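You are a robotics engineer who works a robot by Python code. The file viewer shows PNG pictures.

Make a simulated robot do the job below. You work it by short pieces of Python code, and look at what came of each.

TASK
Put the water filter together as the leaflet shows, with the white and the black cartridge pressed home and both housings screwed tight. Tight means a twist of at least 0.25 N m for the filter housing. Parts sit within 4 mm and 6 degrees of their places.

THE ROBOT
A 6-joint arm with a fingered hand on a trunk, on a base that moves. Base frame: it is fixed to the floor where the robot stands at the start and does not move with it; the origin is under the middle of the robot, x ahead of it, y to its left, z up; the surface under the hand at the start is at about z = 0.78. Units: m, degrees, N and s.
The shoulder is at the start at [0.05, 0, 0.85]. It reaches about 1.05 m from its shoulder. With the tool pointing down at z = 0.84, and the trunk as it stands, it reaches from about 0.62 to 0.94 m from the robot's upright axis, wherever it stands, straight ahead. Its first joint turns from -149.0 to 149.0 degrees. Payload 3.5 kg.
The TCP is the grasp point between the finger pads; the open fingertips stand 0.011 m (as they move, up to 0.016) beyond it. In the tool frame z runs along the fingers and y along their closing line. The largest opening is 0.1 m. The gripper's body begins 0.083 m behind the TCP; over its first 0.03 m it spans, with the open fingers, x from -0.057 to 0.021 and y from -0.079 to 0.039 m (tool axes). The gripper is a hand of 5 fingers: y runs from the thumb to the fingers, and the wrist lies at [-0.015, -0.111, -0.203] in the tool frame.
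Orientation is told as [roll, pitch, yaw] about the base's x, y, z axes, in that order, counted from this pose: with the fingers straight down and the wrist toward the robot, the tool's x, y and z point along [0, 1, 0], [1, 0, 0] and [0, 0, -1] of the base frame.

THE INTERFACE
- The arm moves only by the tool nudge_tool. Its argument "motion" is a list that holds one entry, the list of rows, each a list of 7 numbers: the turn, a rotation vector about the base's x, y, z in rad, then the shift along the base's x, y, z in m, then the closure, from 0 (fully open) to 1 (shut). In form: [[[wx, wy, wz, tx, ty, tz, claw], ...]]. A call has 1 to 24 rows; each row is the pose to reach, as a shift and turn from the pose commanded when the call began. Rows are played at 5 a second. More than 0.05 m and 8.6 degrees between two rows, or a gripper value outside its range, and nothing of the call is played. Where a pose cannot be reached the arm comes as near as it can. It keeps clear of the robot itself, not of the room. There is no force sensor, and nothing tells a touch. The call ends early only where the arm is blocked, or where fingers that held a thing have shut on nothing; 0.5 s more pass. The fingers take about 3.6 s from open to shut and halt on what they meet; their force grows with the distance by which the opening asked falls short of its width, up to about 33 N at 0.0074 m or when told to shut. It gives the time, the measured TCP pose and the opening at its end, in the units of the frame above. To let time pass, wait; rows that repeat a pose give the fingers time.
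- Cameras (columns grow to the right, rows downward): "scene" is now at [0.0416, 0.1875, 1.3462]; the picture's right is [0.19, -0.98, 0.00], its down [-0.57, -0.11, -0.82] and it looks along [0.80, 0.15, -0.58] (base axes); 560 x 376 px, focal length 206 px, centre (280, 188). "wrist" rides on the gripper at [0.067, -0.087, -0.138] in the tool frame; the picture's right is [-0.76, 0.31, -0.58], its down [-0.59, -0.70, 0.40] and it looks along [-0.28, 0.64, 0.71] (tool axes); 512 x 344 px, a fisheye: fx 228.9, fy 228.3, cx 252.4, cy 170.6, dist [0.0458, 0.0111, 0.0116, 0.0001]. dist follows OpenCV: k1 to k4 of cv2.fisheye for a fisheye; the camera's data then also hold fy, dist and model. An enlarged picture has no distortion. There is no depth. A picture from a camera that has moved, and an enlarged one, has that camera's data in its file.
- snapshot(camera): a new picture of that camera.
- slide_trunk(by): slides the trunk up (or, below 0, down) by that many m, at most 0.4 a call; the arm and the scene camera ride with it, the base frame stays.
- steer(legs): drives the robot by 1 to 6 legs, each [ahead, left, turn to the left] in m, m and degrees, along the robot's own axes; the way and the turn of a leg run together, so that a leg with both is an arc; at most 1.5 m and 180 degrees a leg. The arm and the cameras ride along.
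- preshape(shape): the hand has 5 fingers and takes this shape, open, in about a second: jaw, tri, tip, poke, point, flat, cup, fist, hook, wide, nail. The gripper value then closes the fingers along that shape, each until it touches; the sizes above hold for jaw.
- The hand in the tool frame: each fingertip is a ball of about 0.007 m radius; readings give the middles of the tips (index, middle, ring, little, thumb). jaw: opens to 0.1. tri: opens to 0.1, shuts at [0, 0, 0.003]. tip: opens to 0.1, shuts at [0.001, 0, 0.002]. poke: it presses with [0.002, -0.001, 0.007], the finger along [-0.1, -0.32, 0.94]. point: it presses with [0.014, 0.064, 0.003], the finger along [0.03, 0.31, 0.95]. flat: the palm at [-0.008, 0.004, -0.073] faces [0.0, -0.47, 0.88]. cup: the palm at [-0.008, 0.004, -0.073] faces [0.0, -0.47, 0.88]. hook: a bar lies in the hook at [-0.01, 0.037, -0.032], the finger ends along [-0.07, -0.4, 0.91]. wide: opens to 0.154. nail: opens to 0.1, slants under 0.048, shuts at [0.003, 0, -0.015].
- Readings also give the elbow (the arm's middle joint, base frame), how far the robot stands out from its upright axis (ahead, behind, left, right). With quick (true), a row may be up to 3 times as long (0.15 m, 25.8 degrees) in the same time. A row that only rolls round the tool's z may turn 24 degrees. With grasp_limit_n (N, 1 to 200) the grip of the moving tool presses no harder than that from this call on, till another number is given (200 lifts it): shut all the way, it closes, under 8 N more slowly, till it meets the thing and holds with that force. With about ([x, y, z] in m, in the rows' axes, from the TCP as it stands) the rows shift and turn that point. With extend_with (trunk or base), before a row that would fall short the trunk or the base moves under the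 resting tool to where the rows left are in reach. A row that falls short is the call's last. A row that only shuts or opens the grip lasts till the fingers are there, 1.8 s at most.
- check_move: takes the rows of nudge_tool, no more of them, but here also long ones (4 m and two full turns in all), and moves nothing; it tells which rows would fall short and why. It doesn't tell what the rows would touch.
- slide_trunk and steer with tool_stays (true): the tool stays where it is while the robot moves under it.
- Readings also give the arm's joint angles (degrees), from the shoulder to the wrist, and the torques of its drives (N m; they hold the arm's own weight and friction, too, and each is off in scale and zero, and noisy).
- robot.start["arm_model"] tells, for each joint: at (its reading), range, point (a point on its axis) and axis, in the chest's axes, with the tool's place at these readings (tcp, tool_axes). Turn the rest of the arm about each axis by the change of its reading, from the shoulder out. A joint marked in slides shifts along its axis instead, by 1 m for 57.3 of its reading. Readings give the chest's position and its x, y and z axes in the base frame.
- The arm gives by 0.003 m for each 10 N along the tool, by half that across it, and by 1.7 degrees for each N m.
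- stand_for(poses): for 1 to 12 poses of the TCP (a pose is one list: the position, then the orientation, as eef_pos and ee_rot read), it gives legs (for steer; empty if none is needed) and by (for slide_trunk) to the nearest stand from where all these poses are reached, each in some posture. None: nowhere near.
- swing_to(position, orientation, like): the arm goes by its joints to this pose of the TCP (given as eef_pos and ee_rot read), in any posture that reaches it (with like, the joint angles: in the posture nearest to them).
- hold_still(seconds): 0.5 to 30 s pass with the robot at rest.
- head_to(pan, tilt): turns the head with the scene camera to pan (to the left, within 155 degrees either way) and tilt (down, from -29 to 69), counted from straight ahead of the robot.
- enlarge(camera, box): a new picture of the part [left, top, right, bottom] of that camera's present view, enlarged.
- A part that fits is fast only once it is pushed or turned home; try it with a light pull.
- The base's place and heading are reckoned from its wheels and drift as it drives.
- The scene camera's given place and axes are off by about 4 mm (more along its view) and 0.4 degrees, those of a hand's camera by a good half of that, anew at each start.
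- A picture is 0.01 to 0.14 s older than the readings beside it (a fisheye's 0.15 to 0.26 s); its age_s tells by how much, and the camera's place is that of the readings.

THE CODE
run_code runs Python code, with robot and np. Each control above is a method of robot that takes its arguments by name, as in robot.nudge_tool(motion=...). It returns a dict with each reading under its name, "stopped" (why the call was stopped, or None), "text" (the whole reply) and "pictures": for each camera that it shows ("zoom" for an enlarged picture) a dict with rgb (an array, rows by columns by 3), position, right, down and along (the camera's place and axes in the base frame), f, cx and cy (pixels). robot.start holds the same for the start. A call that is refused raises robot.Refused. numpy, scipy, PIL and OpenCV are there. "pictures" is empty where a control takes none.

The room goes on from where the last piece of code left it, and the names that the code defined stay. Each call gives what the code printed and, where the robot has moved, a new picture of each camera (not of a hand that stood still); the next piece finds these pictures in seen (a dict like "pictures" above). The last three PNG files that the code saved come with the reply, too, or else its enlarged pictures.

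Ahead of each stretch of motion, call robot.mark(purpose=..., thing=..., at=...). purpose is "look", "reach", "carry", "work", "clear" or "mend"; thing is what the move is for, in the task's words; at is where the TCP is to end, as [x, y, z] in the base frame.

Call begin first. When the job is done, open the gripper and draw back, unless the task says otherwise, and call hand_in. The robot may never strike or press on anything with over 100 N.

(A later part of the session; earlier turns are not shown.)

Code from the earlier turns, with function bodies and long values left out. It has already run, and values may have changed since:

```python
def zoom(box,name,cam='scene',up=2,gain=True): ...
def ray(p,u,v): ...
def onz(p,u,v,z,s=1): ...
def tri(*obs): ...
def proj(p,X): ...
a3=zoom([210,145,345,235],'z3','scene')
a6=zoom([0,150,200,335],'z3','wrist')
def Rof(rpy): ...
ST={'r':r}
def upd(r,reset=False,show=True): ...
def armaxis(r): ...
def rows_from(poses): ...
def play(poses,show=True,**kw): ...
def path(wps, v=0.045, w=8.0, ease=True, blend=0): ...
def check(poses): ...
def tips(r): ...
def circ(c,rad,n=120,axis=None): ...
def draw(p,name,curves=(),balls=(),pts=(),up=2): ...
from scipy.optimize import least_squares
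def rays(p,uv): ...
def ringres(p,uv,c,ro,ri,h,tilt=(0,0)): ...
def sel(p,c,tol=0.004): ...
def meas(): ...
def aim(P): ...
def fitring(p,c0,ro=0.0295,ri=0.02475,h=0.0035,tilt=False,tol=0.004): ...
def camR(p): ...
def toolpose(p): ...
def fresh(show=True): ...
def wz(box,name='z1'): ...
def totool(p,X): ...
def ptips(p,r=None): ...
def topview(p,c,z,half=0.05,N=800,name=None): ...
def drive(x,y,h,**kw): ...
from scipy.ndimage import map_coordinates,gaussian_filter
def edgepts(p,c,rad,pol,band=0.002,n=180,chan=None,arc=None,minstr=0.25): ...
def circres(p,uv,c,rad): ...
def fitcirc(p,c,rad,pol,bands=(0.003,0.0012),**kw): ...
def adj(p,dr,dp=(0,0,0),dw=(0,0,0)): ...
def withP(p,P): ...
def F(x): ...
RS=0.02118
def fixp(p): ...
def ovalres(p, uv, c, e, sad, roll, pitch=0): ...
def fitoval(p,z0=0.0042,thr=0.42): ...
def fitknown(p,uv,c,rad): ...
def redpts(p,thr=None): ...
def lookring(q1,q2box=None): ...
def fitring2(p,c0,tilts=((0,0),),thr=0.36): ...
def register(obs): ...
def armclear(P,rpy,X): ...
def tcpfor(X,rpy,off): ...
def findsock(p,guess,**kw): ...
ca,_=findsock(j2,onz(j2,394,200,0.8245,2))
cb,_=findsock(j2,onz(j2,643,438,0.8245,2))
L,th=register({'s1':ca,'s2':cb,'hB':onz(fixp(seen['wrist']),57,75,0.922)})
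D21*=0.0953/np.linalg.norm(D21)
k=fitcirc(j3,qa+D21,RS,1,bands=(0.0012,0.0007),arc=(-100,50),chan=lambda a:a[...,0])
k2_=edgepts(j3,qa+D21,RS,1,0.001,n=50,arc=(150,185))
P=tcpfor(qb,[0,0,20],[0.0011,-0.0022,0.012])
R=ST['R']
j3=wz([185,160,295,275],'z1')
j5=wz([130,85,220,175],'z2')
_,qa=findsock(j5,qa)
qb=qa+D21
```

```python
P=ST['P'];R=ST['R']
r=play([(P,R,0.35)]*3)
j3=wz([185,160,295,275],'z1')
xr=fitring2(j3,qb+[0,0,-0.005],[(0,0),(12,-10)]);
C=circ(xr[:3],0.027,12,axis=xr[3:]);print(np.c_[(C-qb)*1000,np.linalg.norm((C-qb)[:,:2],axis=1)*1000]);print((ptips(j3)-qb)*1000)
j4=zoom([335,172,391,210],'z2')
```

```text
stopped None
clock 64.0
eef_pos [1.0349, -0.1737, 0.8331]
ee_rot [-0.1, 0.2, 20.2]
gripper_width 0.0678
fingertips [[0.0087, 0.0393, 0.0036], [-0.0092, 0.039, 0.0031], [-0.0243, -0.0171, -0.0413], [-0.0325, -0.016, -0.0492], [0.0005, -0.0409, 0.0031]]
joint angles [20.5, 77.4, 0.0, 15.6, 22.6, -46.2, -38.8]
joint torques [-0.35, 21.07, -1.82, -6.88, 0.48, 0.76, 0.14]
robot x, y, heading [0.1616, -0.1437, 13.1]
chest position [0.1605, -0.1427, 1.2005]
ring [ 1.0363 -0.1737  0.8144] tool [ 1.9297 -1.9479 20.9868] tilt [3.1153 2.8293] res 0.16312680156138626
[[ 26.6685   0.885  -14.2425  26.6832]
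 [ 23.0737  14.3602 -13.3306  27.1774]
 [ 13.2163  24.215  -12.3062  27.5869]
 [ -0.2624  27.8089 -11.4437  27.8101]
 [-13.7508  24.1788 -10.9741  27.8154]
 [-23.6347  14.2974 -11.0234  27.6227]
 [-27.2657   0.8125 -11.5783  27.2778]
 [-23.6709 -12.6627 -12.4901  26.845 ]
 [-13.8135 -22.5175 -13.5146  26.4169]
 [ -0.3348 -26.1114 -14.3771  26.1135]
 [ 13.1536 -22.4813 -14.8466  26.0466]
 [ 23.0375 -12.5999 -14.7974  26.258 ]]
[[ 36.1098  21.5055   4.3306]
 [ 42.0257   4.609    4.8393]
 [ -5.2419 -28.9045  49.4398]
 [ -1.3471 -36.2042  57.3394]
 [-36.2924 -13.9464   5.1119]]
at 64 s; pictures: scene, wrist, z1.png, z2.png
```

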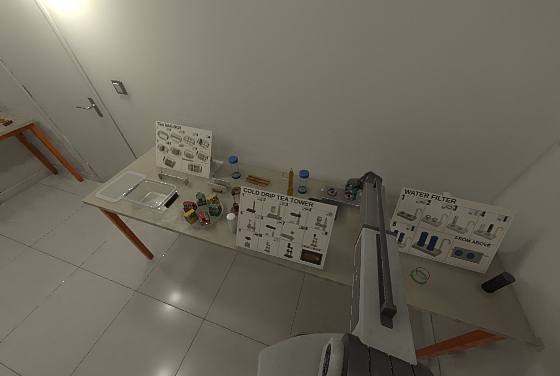

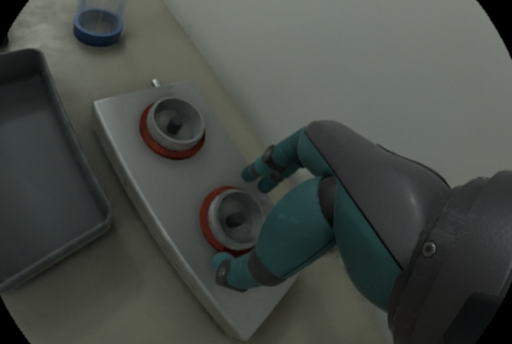

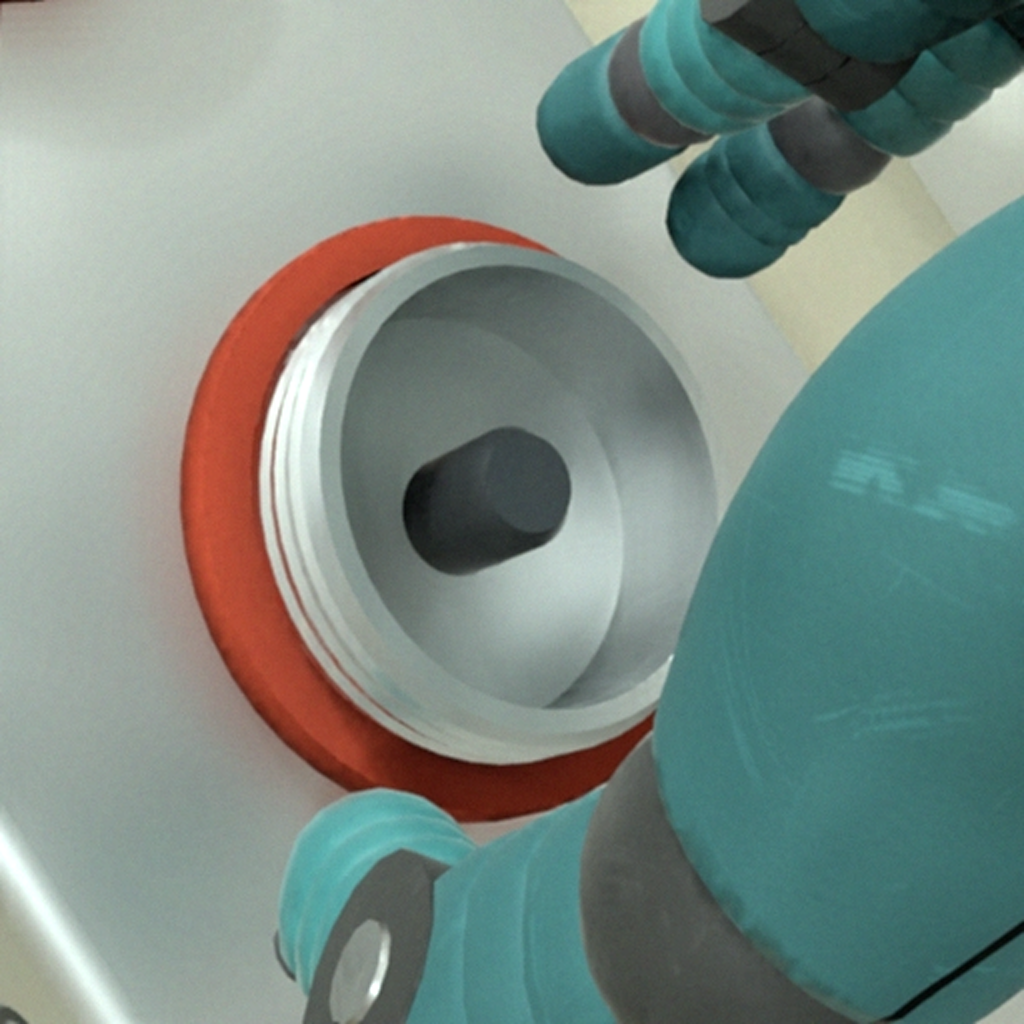

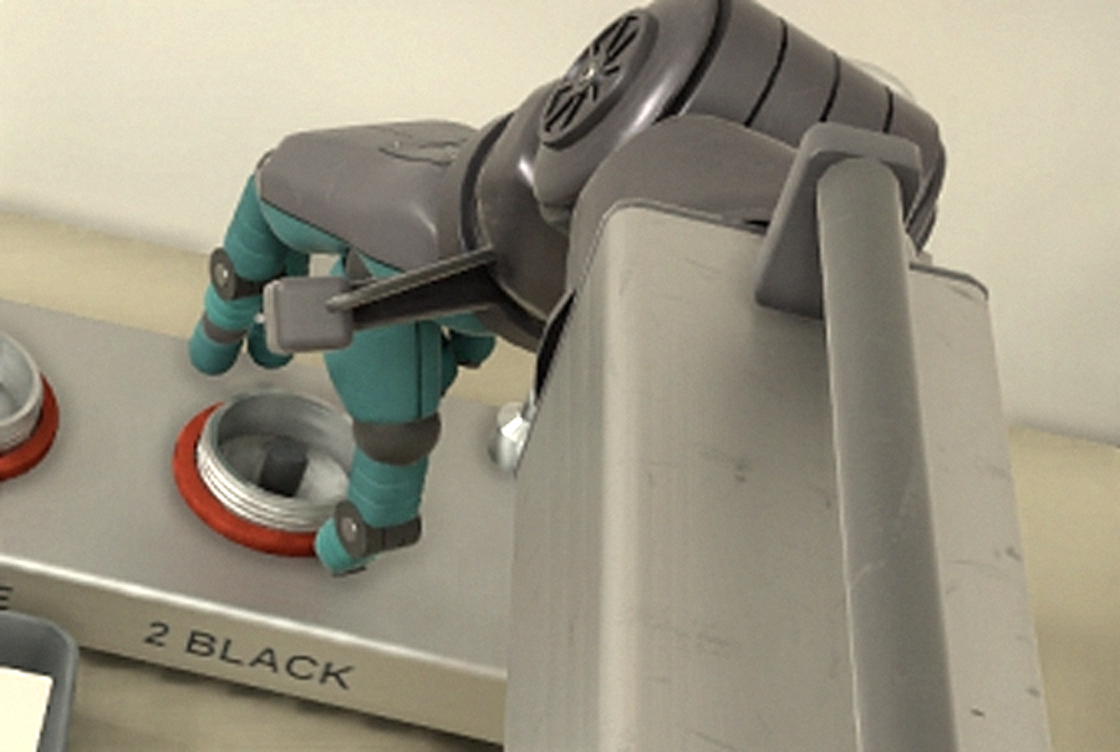

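```python
k1z=zoom([205,180,270,240],'z1')
k2z=zoom([468,260,528,304],'z2')
k3z=zoom([205,204,261,242],'z3')
```

```text
at 64 s; pictures: z1.png, z2.png, z3.png
```

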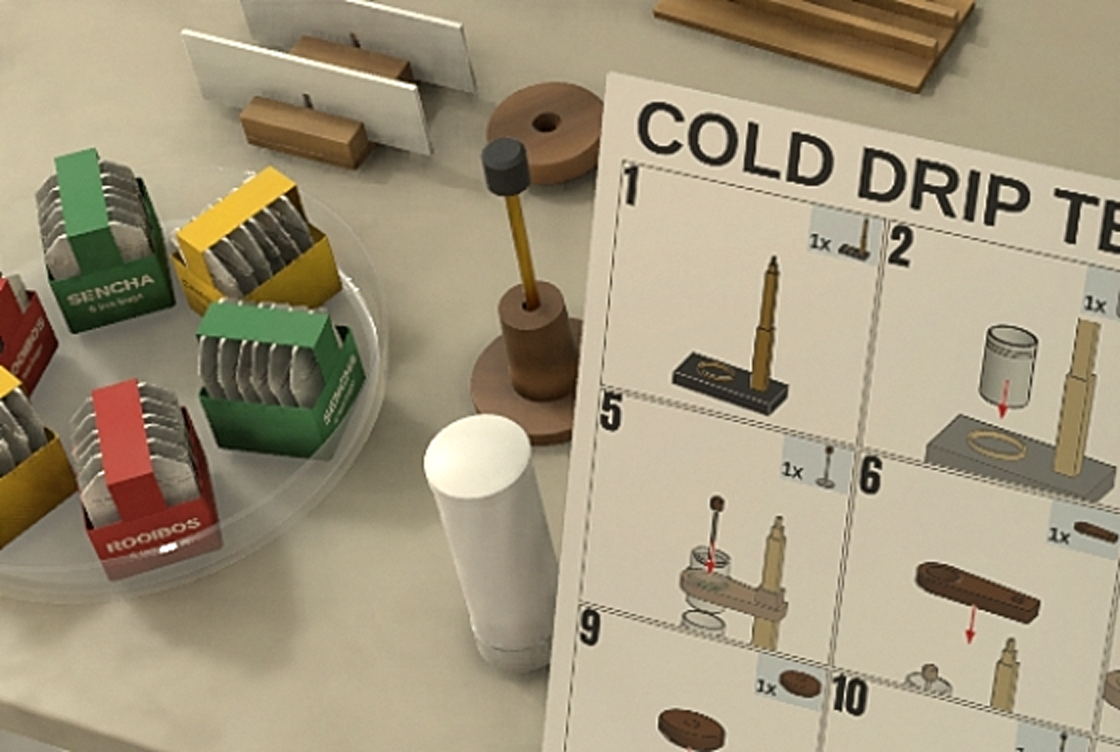

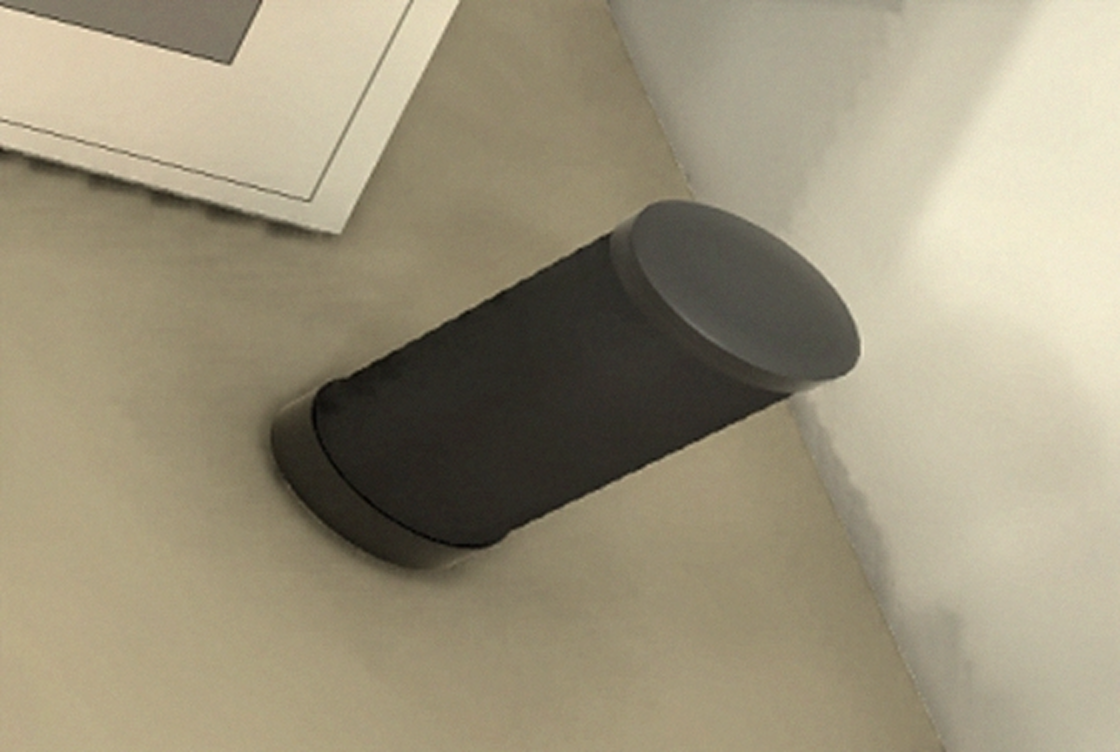

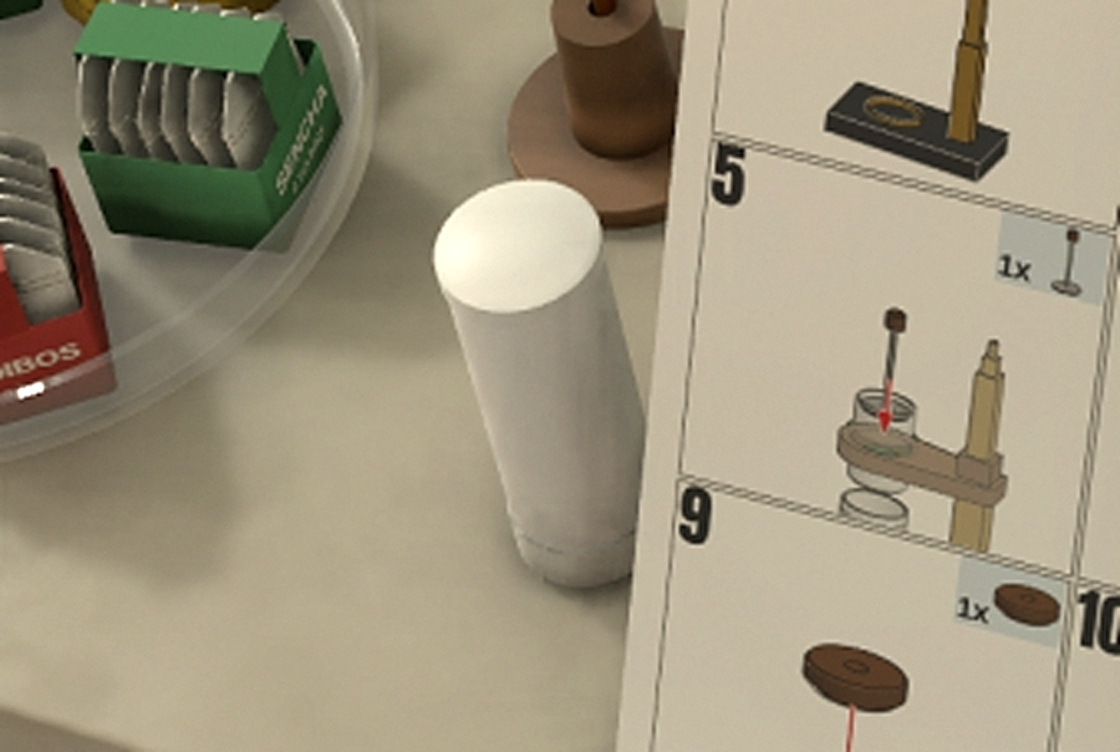

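```python
def onx(p,u,v,x,s=2):
    o,d=ray(p,u/s,v/s);o=totool(p,o);d=d@p['Rt'];return o+d*(x-o[0])/d[0]
hw=wz([190,100,390,300],'z1')
print('white',onz(k3z,518,246,0.892,2),onz(k3z,580,543,0.78,2),L['white'])
print('TL',onz(k1z,609,72,1.038,2),L['TL'],L['BL'])
print('black',onz(k2z,746,291,0.892,2),onz(k2z,382,478,0.78,2),'leaf BR',onz(k2z,342,233,0.78,2),'table right edge',onz(k2z,608,5,0.78,2),onz(k2z,945,745,0.78,2))
print('sock2 by scene',onz(j4,283,450,0.8255,2))
kw_=fitcirc(k3z,onz(k3z,518,246,0.892,2),0.018,-1,bands=(0.004,0.002))
# leaflet edge and cartridge from the overhead view at the start
print(onz(a6,259,137,0.892,2),onz(a6,352,44,1.038,2),onz(a6,261,262,0.781,2))
print(onz(a3,215,549,0.892,2),onz(a3,278,285,1.038,2))
```

```text
white [0.6885 0.395  0.892 ] [0.678  0.3937 0.78  ] [0.6892 0.3965 0.89  ]
TL [0.7609 0.3484 1.038 ] [0.7598 0.3505 1.038 ] [0.6087 0.3584 0.78  ]
black [ 0.6581 -0.7427  0.892 ] [ 0.6572 -0.7415  0.78  ] leaf BR [ 0.7227 -0.7596  0.78  ] table right edge [ 0.808  -0.8575  0.78  ] [ 0.6196 -0.8411  0.78  ]
sock2 by scene [ 1.0286 -0.1708  0.8255]
circle [0.6888 0.3952 0.892 ] r 0.01986 res 0.068 n 179
[0.6711 0.3839 0.892 ] [0.7401 0.3354 1.038 ] [0.5902 0.3439 0.781 ]
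[0.6695 0.385  0.892 ] [0.7401 0.3385 1.038 ]
at 64 s; pictures: z1.png
```

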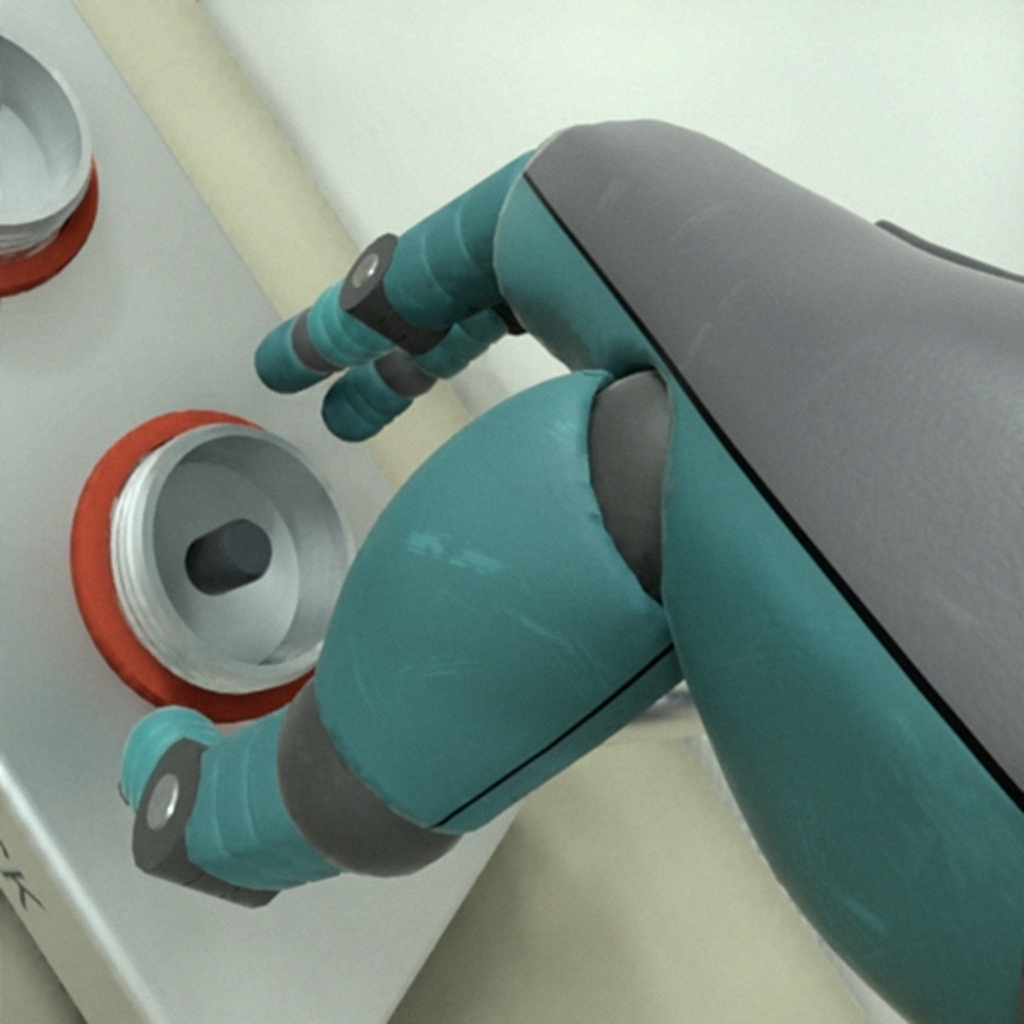

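```python
print('index PIP',onx(hw,367,270,0.02),'thumb IP',onx(hw,162,800,0.011),'thumb MCP',onx(hw,370,775,0.0))
S1w=qa.copy();S2w=qb.copy();S1w[2]=S2w[2]=0.826
Wc=np.array([0.693,0.394,0.892]);RW=[-20,0,-3]
robot.mark(purpose="clear", thing="second red ring", at=[1.037,-0.17,0.99])
r=play(path([([1.037,-0.17,0.99],None,None)],v=0.04),show=False)
robot.mark(purpose="reach", thing="white cartridge", at=list(Wc-[0,0,0.012]))
ps=path([([1.0,-0.09,1.11],[-3,0,17],None),([0.9,0.10,1.14],[-10,0,10],None),([0.725,0.39,1.12],[-18,0,0],None),([0.695,0.42,1.04],RW,None),([0.693,0.41,0.95],RW,None)],blend=1)
check(ps);print(np.array([p[0] for p in ps]))
```

```text
index PIP [ 0.02    0.0285 -0.0337] thumb IP [ 0.011  -0.0544 -0.0163] thumb MCP [ 0.     -0.0482 -0.0431]
every row is in reach
fingertips at the last pose, as now bent (base frame): [[0.729, 0.416, 0.94], [0.73, 0.399, 0.947], [0.673, 0.403, 0.994], [0.674, 0.397, 1.005], [0.649, 0.412, 0.945]]
[[ 1.0301 -0.1551  1.0123]
 [ 1.0205 -0.1343  1.0436]
 [ 1.0091 -0.11    1.0782]
 [ 0.9951 -0.0814  1.1045]
 [ 0.9767 -0.0458  1.117 ]
 [ 0.9563 -0.0069  1.1231]
 [ 0.9358  0.0319  1.1292]
 [ 0.9153  0.0707  1.1348]
 [ 0.8939  0.1091  1.1377]
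 [ 0.8715  0.1472  1.1367]
 [ 0.8487  0.1851  1.1341]
 [ 0.8258  0.2229  1.1315]
 [ 0.803   0.2608  1.1289]
 [ 0.7801  0.2987  1.1263]
 [ 0.7573  0.3365  1.1237]
 [ 0.7356  0.371   1.1157]
 [ 0.7172  0.3962  1.0932]
 [ 0.7036  0.4106  1.0572]
 [ 0.696   0.4151  1.0155]
 [ 0.6936  0.4131  0.9775]
 [ 0.693   0.41    0.95  ]]
at 65 s; pictures: scene, wrist
```

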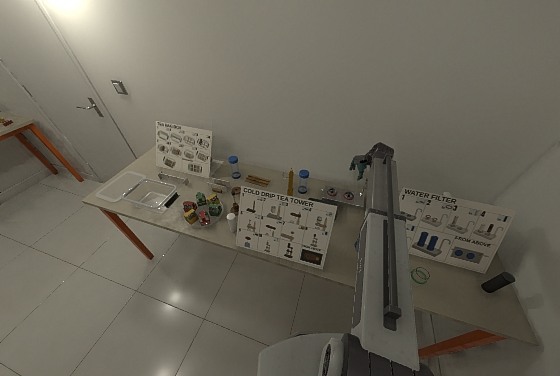

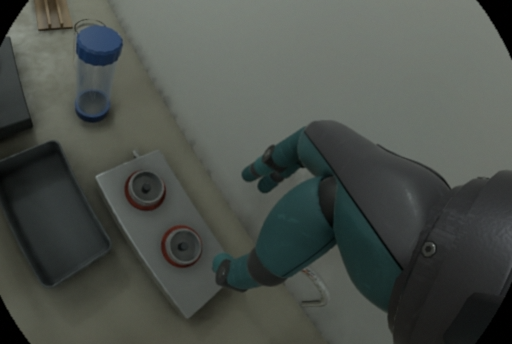

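```python
m1=wz([110,160,220,275],'z1')
m2=zoom([315,176,371,214],'z2')
r=play(ps)
m3=wz([140,140,310,310],'z3')
```

```text
stopped None
clock 70.8
eef_pos [0.6923, 0.4117, 0.9475]
ee_rot [-20.0, 0.5, -3.0]
gripper_width 0.0679
fingertips [[0.0087, 0.0393, 0.0036], [-0.0081, 0.0392, 0.0046], [-0.0243, -0.0171, -0.0413], [-0.0325, -0.016, -0.0492], [0.0005, -0.0409, 0.0031]]
joint angles [-44.8, 85.6, 0.0, 13.4, -41.0, -83.6, 58.1]
joint torques [-0.12, 19.92, -1.79, -3.79, -0.59, 0.24, 0.12]
robot x, y, heading [0.1616, -0.1437, 13.1]
chest position [0.159, -0.14, 1.1989]
at 71 s; pictures: scene, wrist, z1.png, z2.png, z3.png
```

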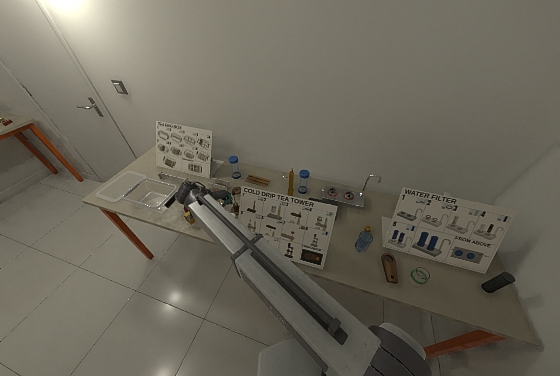

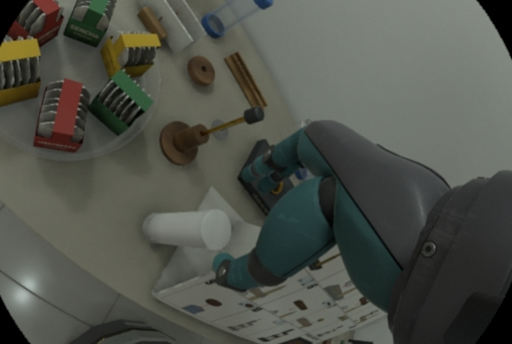

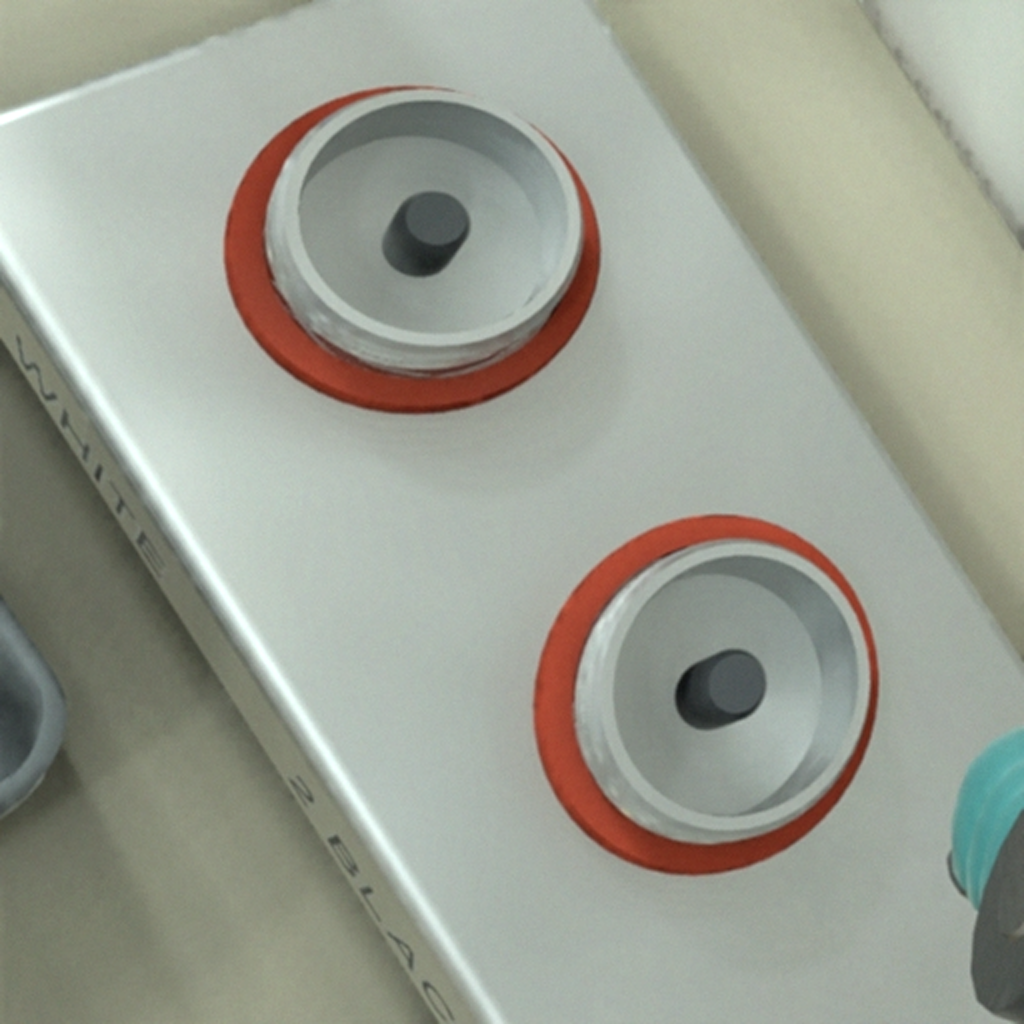

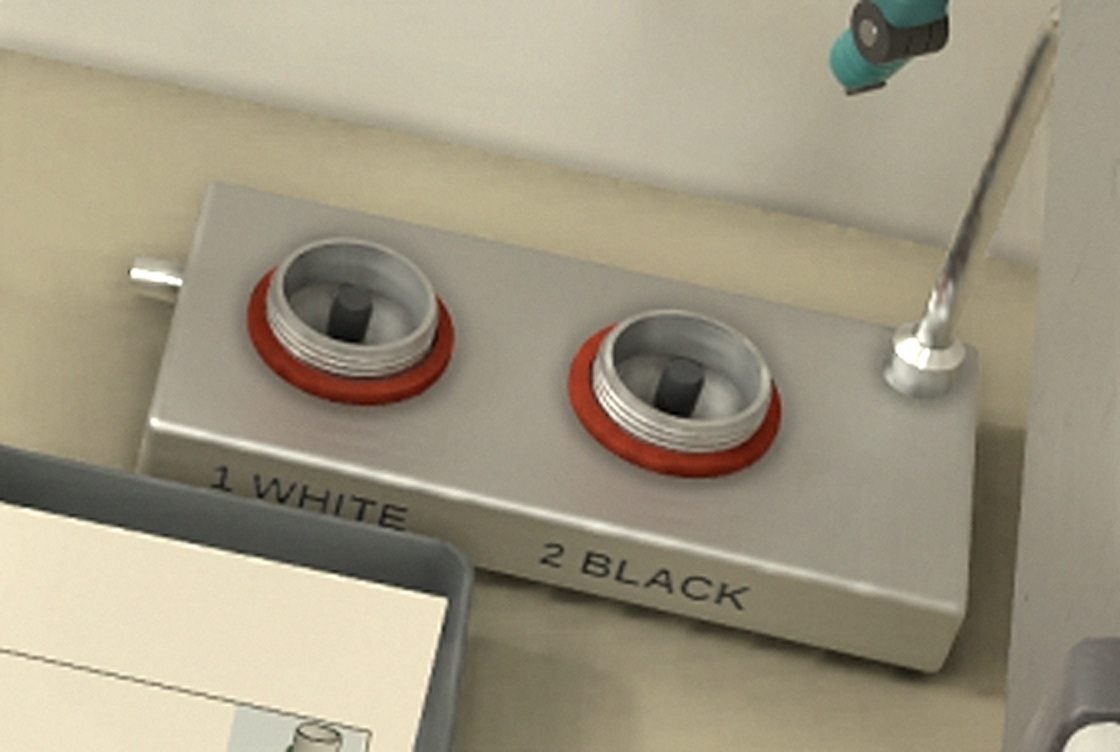

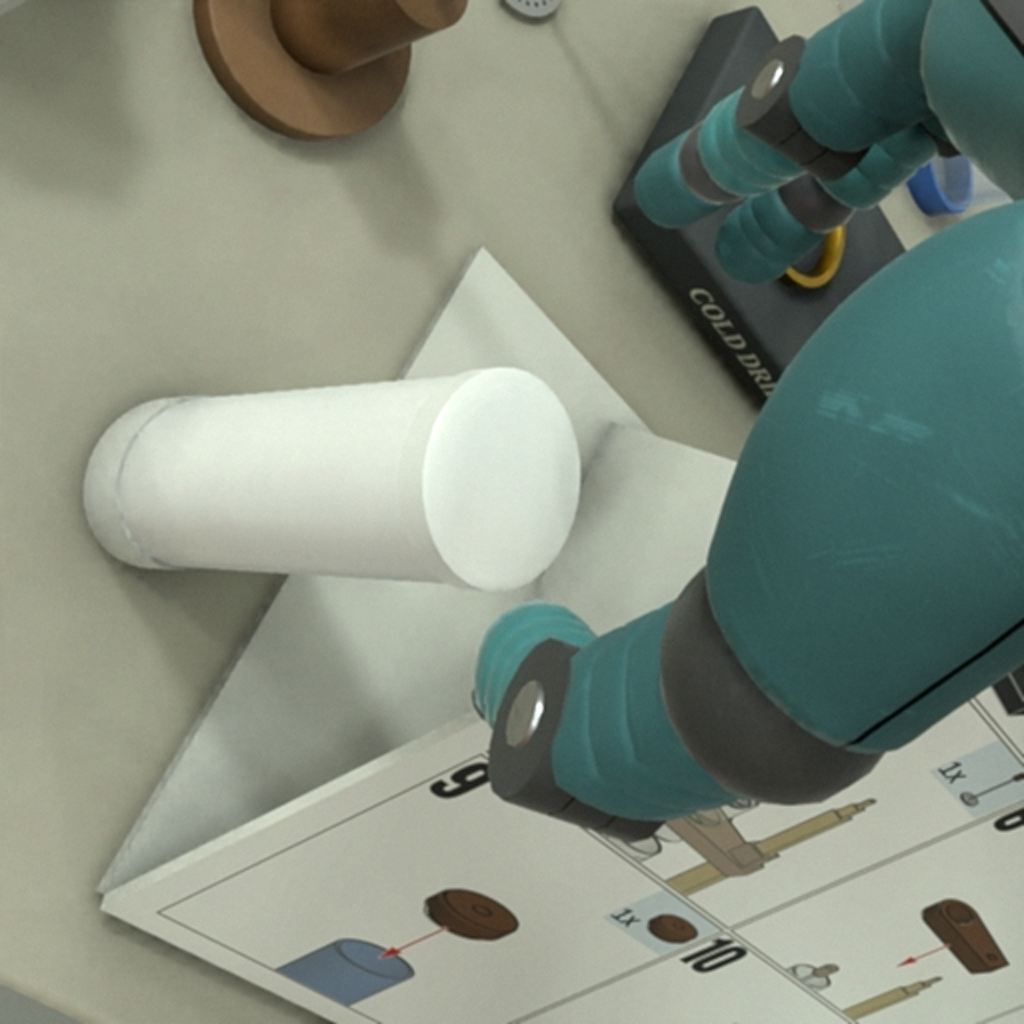

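```python
m4=wz([135,180,240,280],'z1')
c0=onz(m3,502,478,0.892,2);print(c0)
kt=fitcirc(m4,c0,0.0198,-1,bands=(0.003,0.001))
RC=0.0198
top=fitknown(m4,kt[2],kt[0],RC)
az=np.degrees(np.arctan2(*(m4['position']-top)[[1,0]]))
kb=fitcirc(m4,[top[0],top[1],0.782],RC,-1,bands=(0.004,0.0015),arc=(az-75,az+75))
bot=fitknown(m4,kb[2],kb[0],RC)
draw(m4,'z1',pts=np.r_[kt[2],kb[2]])
print('leaf base',onz(m3,100,895,0.784,2),onz(m3,483,247,0.784,2))
m5=zoom([190,175,260,230],'z2')
```

```text
[0.6921 0.3859 0.892 ]
circle [0.693  0.3848 0.892 ] r 0.02056 res 0.040 n 180
known-size circle [0.69   0.3899 0.8982] 0.037717887057100996
circle [0.6899 0.3904 0.782 ] r 0.01977 res 0.013 n 180
known-size circle [0.69   0.3902 0.7816] 0.012799526540891587
leaf base [0.6114 0.3536 0.784 ] [0.8008 0.3409 0.784 ]
at 71 s; pictures: z1.png, z2.png
```

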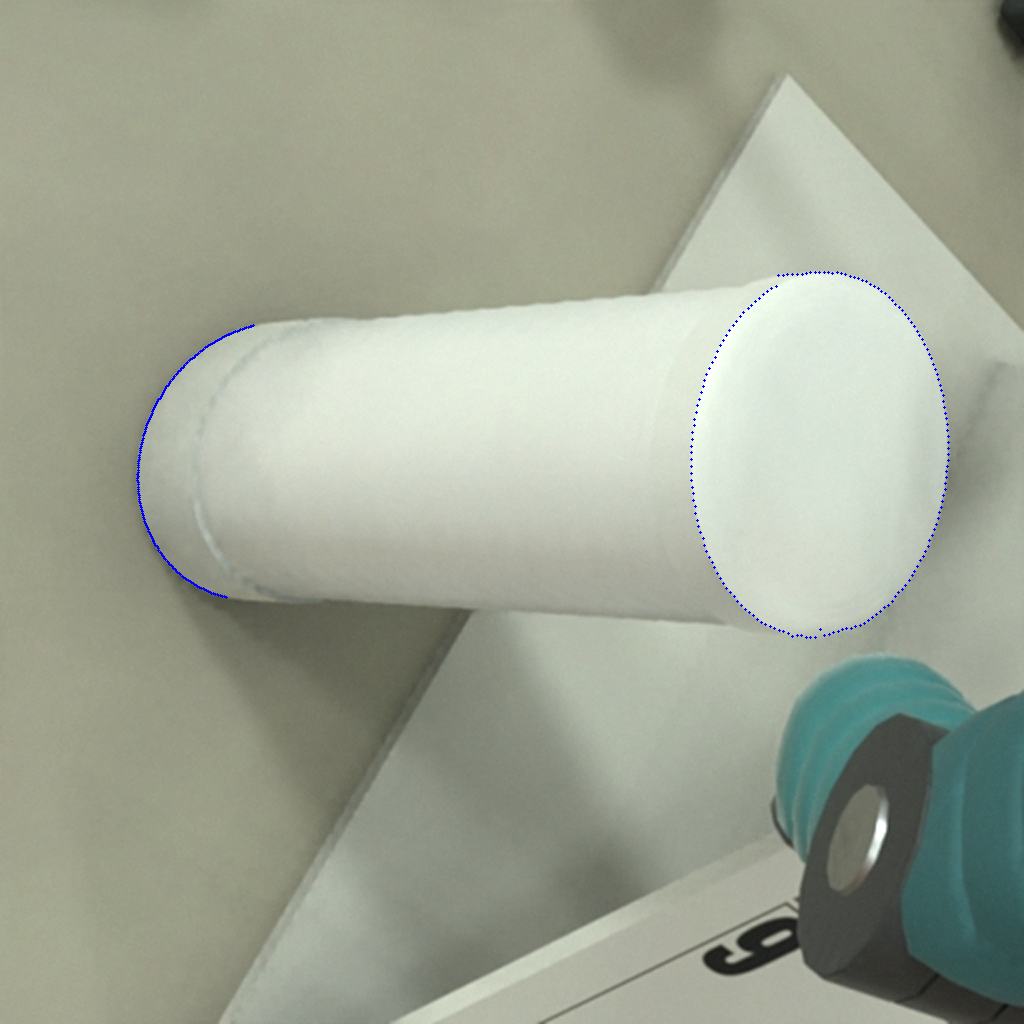

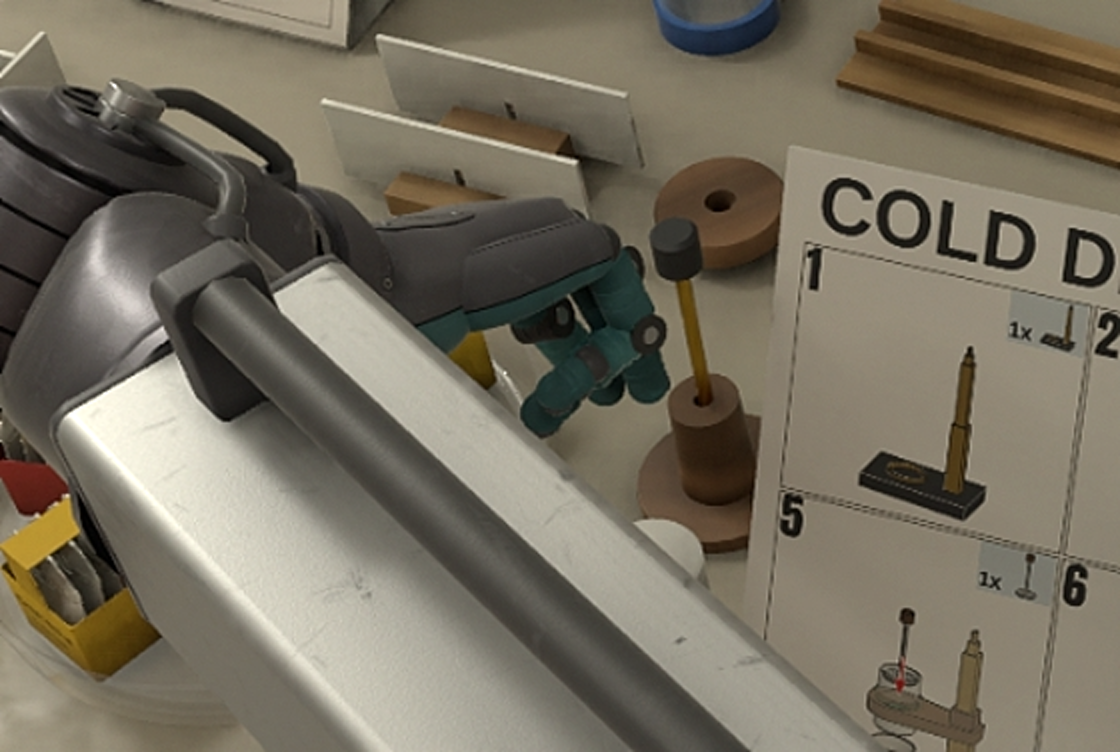

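```python
q=dict(m5);q['P']=m4['P'];q['Rt']=m4['Rt'];q['position']=m5['position']+[0.004,-0.003,0]
for name,uv,xx in [('little PIP',(648,335),-0.052),('little DIP',(593,360),-0.04),('little tip',(540,415),-0.0325),('MCP',(608,243),-0.055)]:
    t=onx(q,*uv,xx);print(name,t,'world offset',m4['Rt']@t)
LC=0.1166
G=np.array([top[0],top[1],top[2]-0.016]);PINCH=np.array([0.0007,-0.0018,0.004])
P=tcpfor(G,RW,PINCH);print(P)
```

```text
little PIP [-0.052   0.0105 -0.041 ] world offset [ 0.0091 -0.0355  0.0561]
little DIP [-0.04   -0.0037 -0.0446] world offset [-0.0045 -0.0222  0.0556]
little tip [-0.0325 -0.0275 -0.0445] world offset [-0.0278 -0.0139  0.0532]
MCP [-0.055   0.0148 -0.0775] world offset [ 0.0143 -0.0261  0.0914]
[0.6919 0.3906 0.8861]
at 71 s; pictures: none, as the robot has not moved
```

```python
RW=[-26,0,-3];P=tcpfor(G,RW,PINCH)
r=play(path([(P+[0,0.012,0.03],RW,0.38),(P+[0,0,0.001],None,0.4)],v=0.018))
n1=wz([135,140,305,290],'z1')
n2=zoom([200,185,260,230],'z2')
kb=fitcirc(n1,bot,RC,-1,bands=(0.004,0.0015),arc=(az-70,az+70));b2_=fitknown(n1,kb[2],kb[0],RC)
kt=fitcirc(n1,top,RC,-1,bands=(0.003,0.001),arc=(0,170));t2_=fitknown(n1,kt[2],kt[0],RC)
draw(n1,'z1',pts=np.r_[kt[2],kb[2]],balls=[(t,0.007) for t in ptips(n1)])
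print(totool(n1,t2_-[0,0,0.016])*1000,totool(n1,b2_+[0,0,LC-0.016])*1000)
```

```text
stopped None
clock 72.3
eef_pos [0.6893, 0.3924, 0.8837]
ee_rot [-25.6, 0.1, -3.0]
gripper_width 0.0611
fingertips [[0.0092, 0.0382, 0.0033], [-0.0098, 0.0367, 0.0037], [-0.0231, -0.0169, -0.0412], [-0.0325, -0.016, -0.0492], [-0.0002, -0.0376, 0.0027]]
joint angles [-44.9, 80.0, 0.0, 13.7, -44.1, -83.4, 59.1]
joint torques [-0.21, 20.1, -1.94, -6.53, -0.62, 0.05, 0.19]
robot x, y, heading [0.1616, -0.1437, 13.1]
chest position [0.159, -0.14, 1.1989]
circle [0.6903 0.3923 0.7816] r 0.01966 res 0.021 n 180
known-size circle [0.6909 0.3914 0.7801] 0.021033843351326437
circle [0.6898 0.3929 0.8982] r 0.01959 res 0.043 n 114
known-size circle [0.6906 0.3916 0.8973] 0.04148354069561343
[ 3.0175 -1.3144  4.9772] [ 3.1011 -1.0294  5.5435]
at 72 s; pictures: scene, wrist, z2.png, z1.png
```

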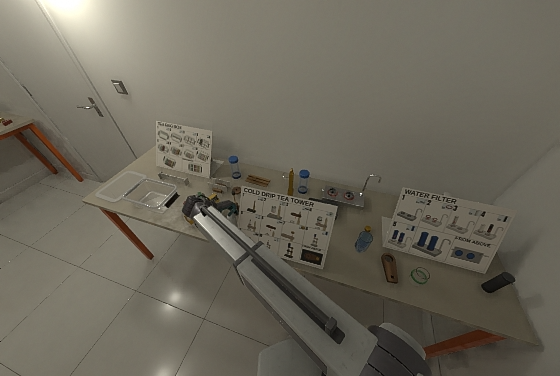

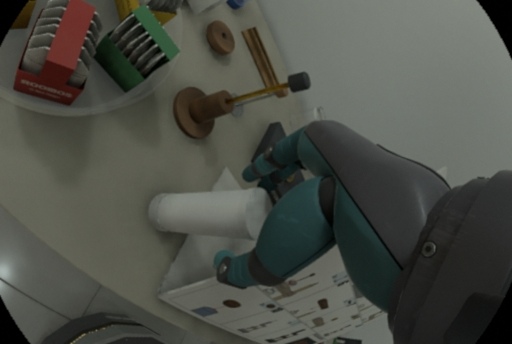

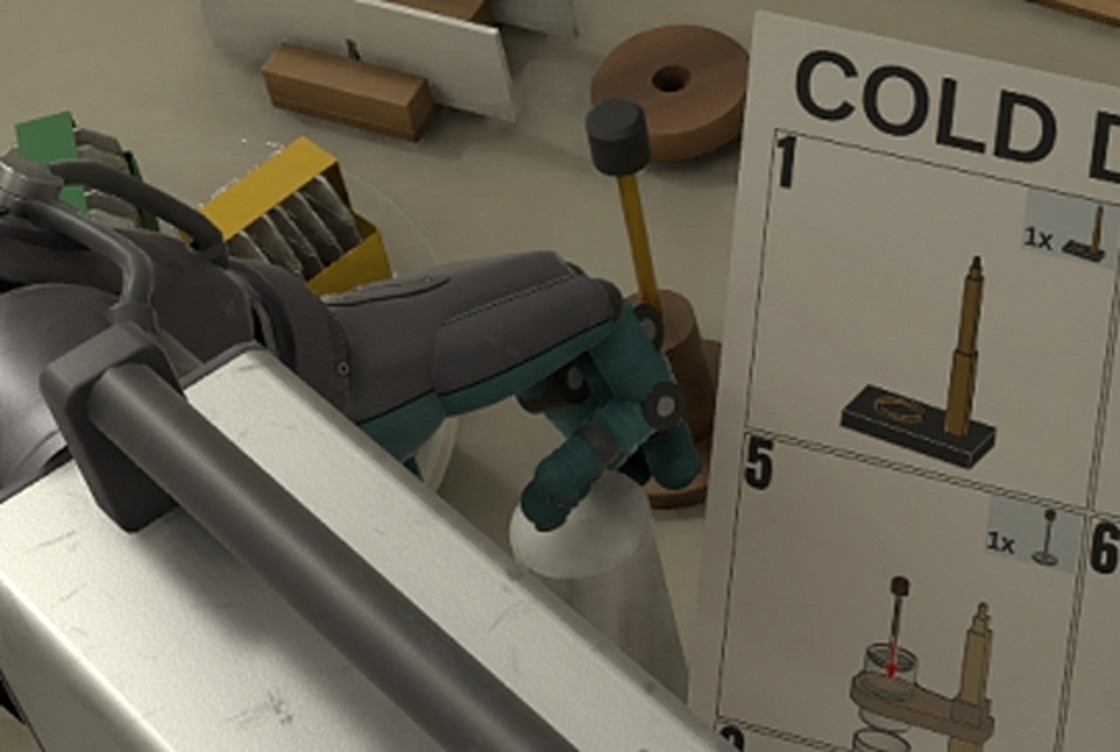

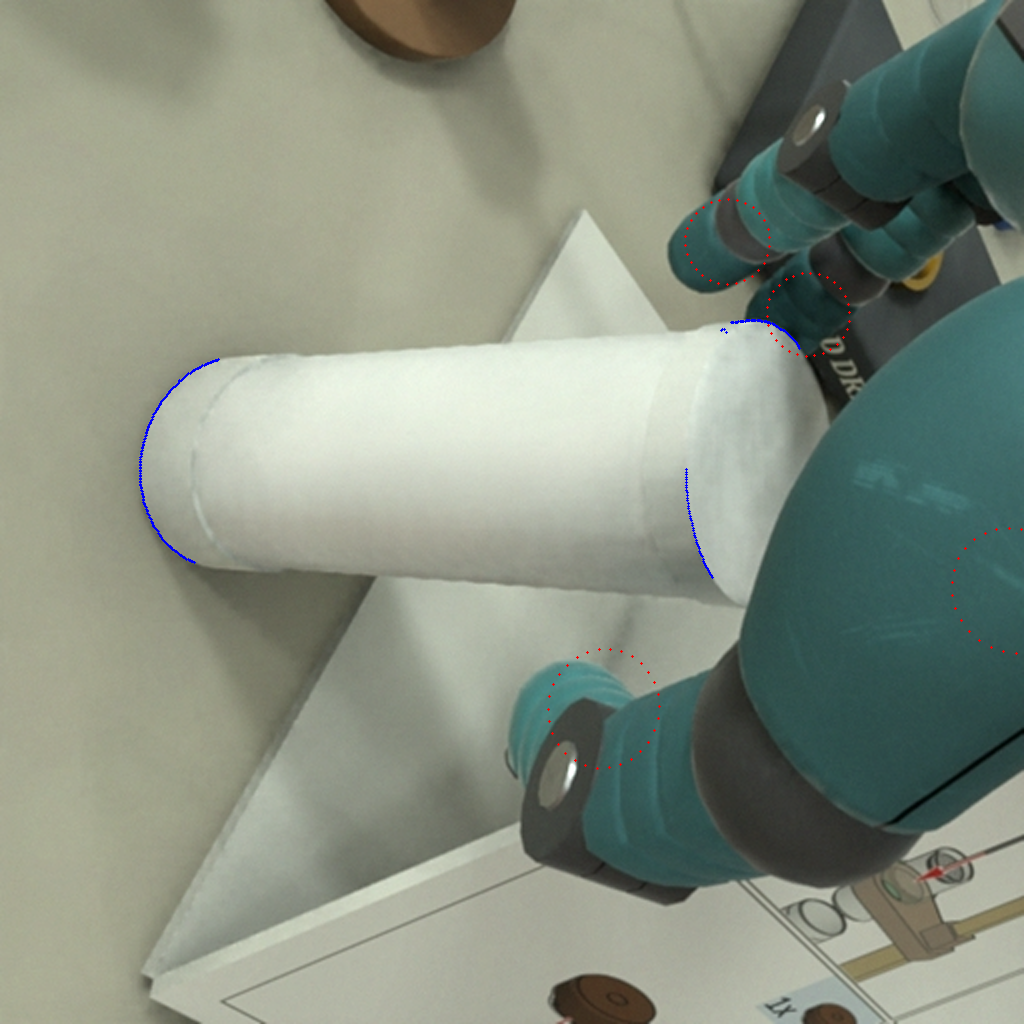

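```python
P=tcpfor(t2_-[0,0,0.016],RW,PINCH+[0.0003,0,0]);R=ST['R']
r=play([(P,R,0.48),(P,R,1.0),(P,R,1.0)],grasp_limit_n=20)
n3=wz([135,140,305,290],'z1')
# cylinder pose from its outline
def basis(a):
    a=a/np.linalg.norm(a);e1=np.cross([0,1,0],a);e1/=np.linalg.norm(e1);return e1,np.cross(a,e1),a
def search(p,X,N,band,pol,chan=None,n=61):
    g=gaussian_filter(p['rgb'].astype(float).mean(2) if chan is None else chan(p['rgb'].astype(float)),0.7);out=[];st=[]
    for x,nn in zip(X,N):
        q=proj(p,x+np.outer(np.linspace(-band,band,n),nn))
        if (q<1).any() or (q[:,0]>g.shape[1]-1).any() or (q[:,1]>g.shape[0]-1).any(): continue
        d=np.gradient(map_coordinates(g,[q[:,1]-0.5,q[:,0]-0.5],order=3));d=abs(d) if pol==0 else d*pol;i=np.argmax(d)
        if 1<i<n-2: out.append(q[i]);st.append(d[i])
    if not out: return np.zeros((0,2))
    out=np.array(out);st=np.array(st);return out[st>0.25*np.median(st)]
def fitcyl(p,b,a,circles,sides,bands=(0.003,0.001),chan=None,name='z1',fixaxis=False):
    # b foot centre, a axis; circles: (height, radius, pol, arc about the side facing the camera); sides: (h0,h1,radius,pol)
    b=np.array(b,float);a=np.array(a,float);o=p['position']
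    for band in bands:
        a/=np.linalg.norm(a);e1=o-b;e1-=a*(e1@a);dist=np.linalg.norm(e1);e1/=dist;e2=np.cross(a,e1);CU=[];SU=[]
        for h,rad,pol,arc in circles:
            t=np.radians(np.linspace(*arc,90));N=np.outer(np.cos(t),e1)+np.outer(np.sin(t),e2);CU.append(search(p,b+a*h+rad*N,N,band,pol,chan))
        for h0,h1,rad,pol in sides:
            t=np.arccos(rad/dist);U=[]
            for sg in (1,-1):
                nn=np.cos(t)*e1+sg*np.sin(t)*e2;hs=np.linspace(h0,h1,50);U.append(search(p,b+np.outer(hs,a)+rad*nn,[nn]*50,band,pol,chan))
            SU.append(np.concatenate(U))
        def F(x):
            bb=x[:3];aa=a+(0 if fixaxis else x[3]*e1+x[4]*e2);aa=aa/np.linalg.norm(aa);res=[]
            for (h,rad,_,_),uv in zip(circles,CU):
                d=rays(p,uv);c=bb+aa*h;X=o+d*(((c-o)@aa)/(d@aa))[:,None];res.append(np.linalg.norm(X-c,axis=1)-rad)
            for (_,_,rad,_),uv in zip(sides,SU):
                n_=np.cross(rays(p,uv),aa);n_/=np.linalg.norm(n_,axis=1)[:,None];res.append(abs(n_@(bb-o))-rad)
            F.parts=res;return 1000*np.concatenate(res)
        x0=np.r_[b,0,0]
        for fs in (0.5,0.1):
            s=least_squares(F,x0,loss='cauchy',f_scale=fs,x_scale=[0.001]*3+[0.01]*2);x0=s.x
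        F(s.x);b=s.x[:3];a=a+(0 if fixaxis else s.x[3]*e1+s.x[4]*e2);a/=np.linalg.norm(a)
    print('cyl foot',b,'lean deg',np.degrees(a[:2]),'parts',[(round(np.median(q)*1000,2),round(np.median(abs(q))*1000,2),len(q)) for q in F.parts])
    if 'Rt' in p: print('   tool: foot',totool(p,b)*1000,'axis',a@p['Rt'])
    if name: draw(p,name,pts=np.concatenate(CU+SU))
    return b,a
WC=[(0,RC,-1,(-70,70)),(LC,RC,-1,(-180,180))];WS=[(0.02,0.10,0.0192,-1)]
fitcyl(m4,bot,[0,0,1],WC,WS,name=None)
WC=[(0,RC,-1,(-70,70)),(LC,RC,0,(-120,50))]
fitcyl(n1,b2_,[0,0,1],WC,WS,name=None)
bw,aw=fitcyl(n3,b2_,[0,0,1],WC,WS,bands=(0.005,0.002,0.001))
```

```text
stopped None
clock 74.8
eef_pos [0.6902, 0.3933, 0.8841]
ee_rot [-25.6, 0.1, -3.0]
gripper_width 0.0276
fingertips [[0.0094, 0.019, 0.0039], [-0.009, 0.0186, 0.0043], [-0.0229, -0.0193, -0.0487], [-0.0315, -0.0183, -0.0592], [0.0001, -0.0268, 0.0027]]
joint angles [-45.0, 79.9, 0.0, 13.8, -44.1, -83.3, 59.2]
joint torques [-0.25, 20.12, -2.03, -6.32, -0.72, 0.0, 0.16]
robot x, y, heading [0.1616, -0.1437, 13.1]
chest position [0.159, -0.1399, 1.1989]
cyl foot [0.6901 0.3901 0.7814] lean deg [ 0.0027 -0.1358] parts [(np.float64(0.01), np.float64(0.02), 90), (np.float64(0.03), np.float64(0.05), 90), (np.float64(-0.16), np.float64(0.16), 94)]
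   tool: foot [ 38.6454  -0.4923 165.2847] axis [-0.343  -0.0081 -0.9393]
cyl foot [0.6913 0.3908 0.7787] lean deg [ 0.3691 -0.6447] parts [(np.float64(0.01), np.float64(0.03), 90), (np.float64(0.34), np.float64(0.34), 53), (np.float64(-0.07), np.float64(0.08), 89)]
   tool: foot [46.5058 -0.2321 97.8929] axis [-0.4405  0.0033 -0.8977]
cyl foot [0.6891 0.391  0.7804] lean deg [-0.7955  0.0905] parts [(np.float64(0.01), np.float64(0.03), 90), (np.float64(0.22), np.float64(0.24), 56), (np.float64(-0.07), np.float64(0.08), 86)]
   tool: foot [43.8669 -2.916  95.2897] axis [-0.4305 -0.0168 -0.9024]
at 75 s; pictures: scene, wrist, z1.png
```

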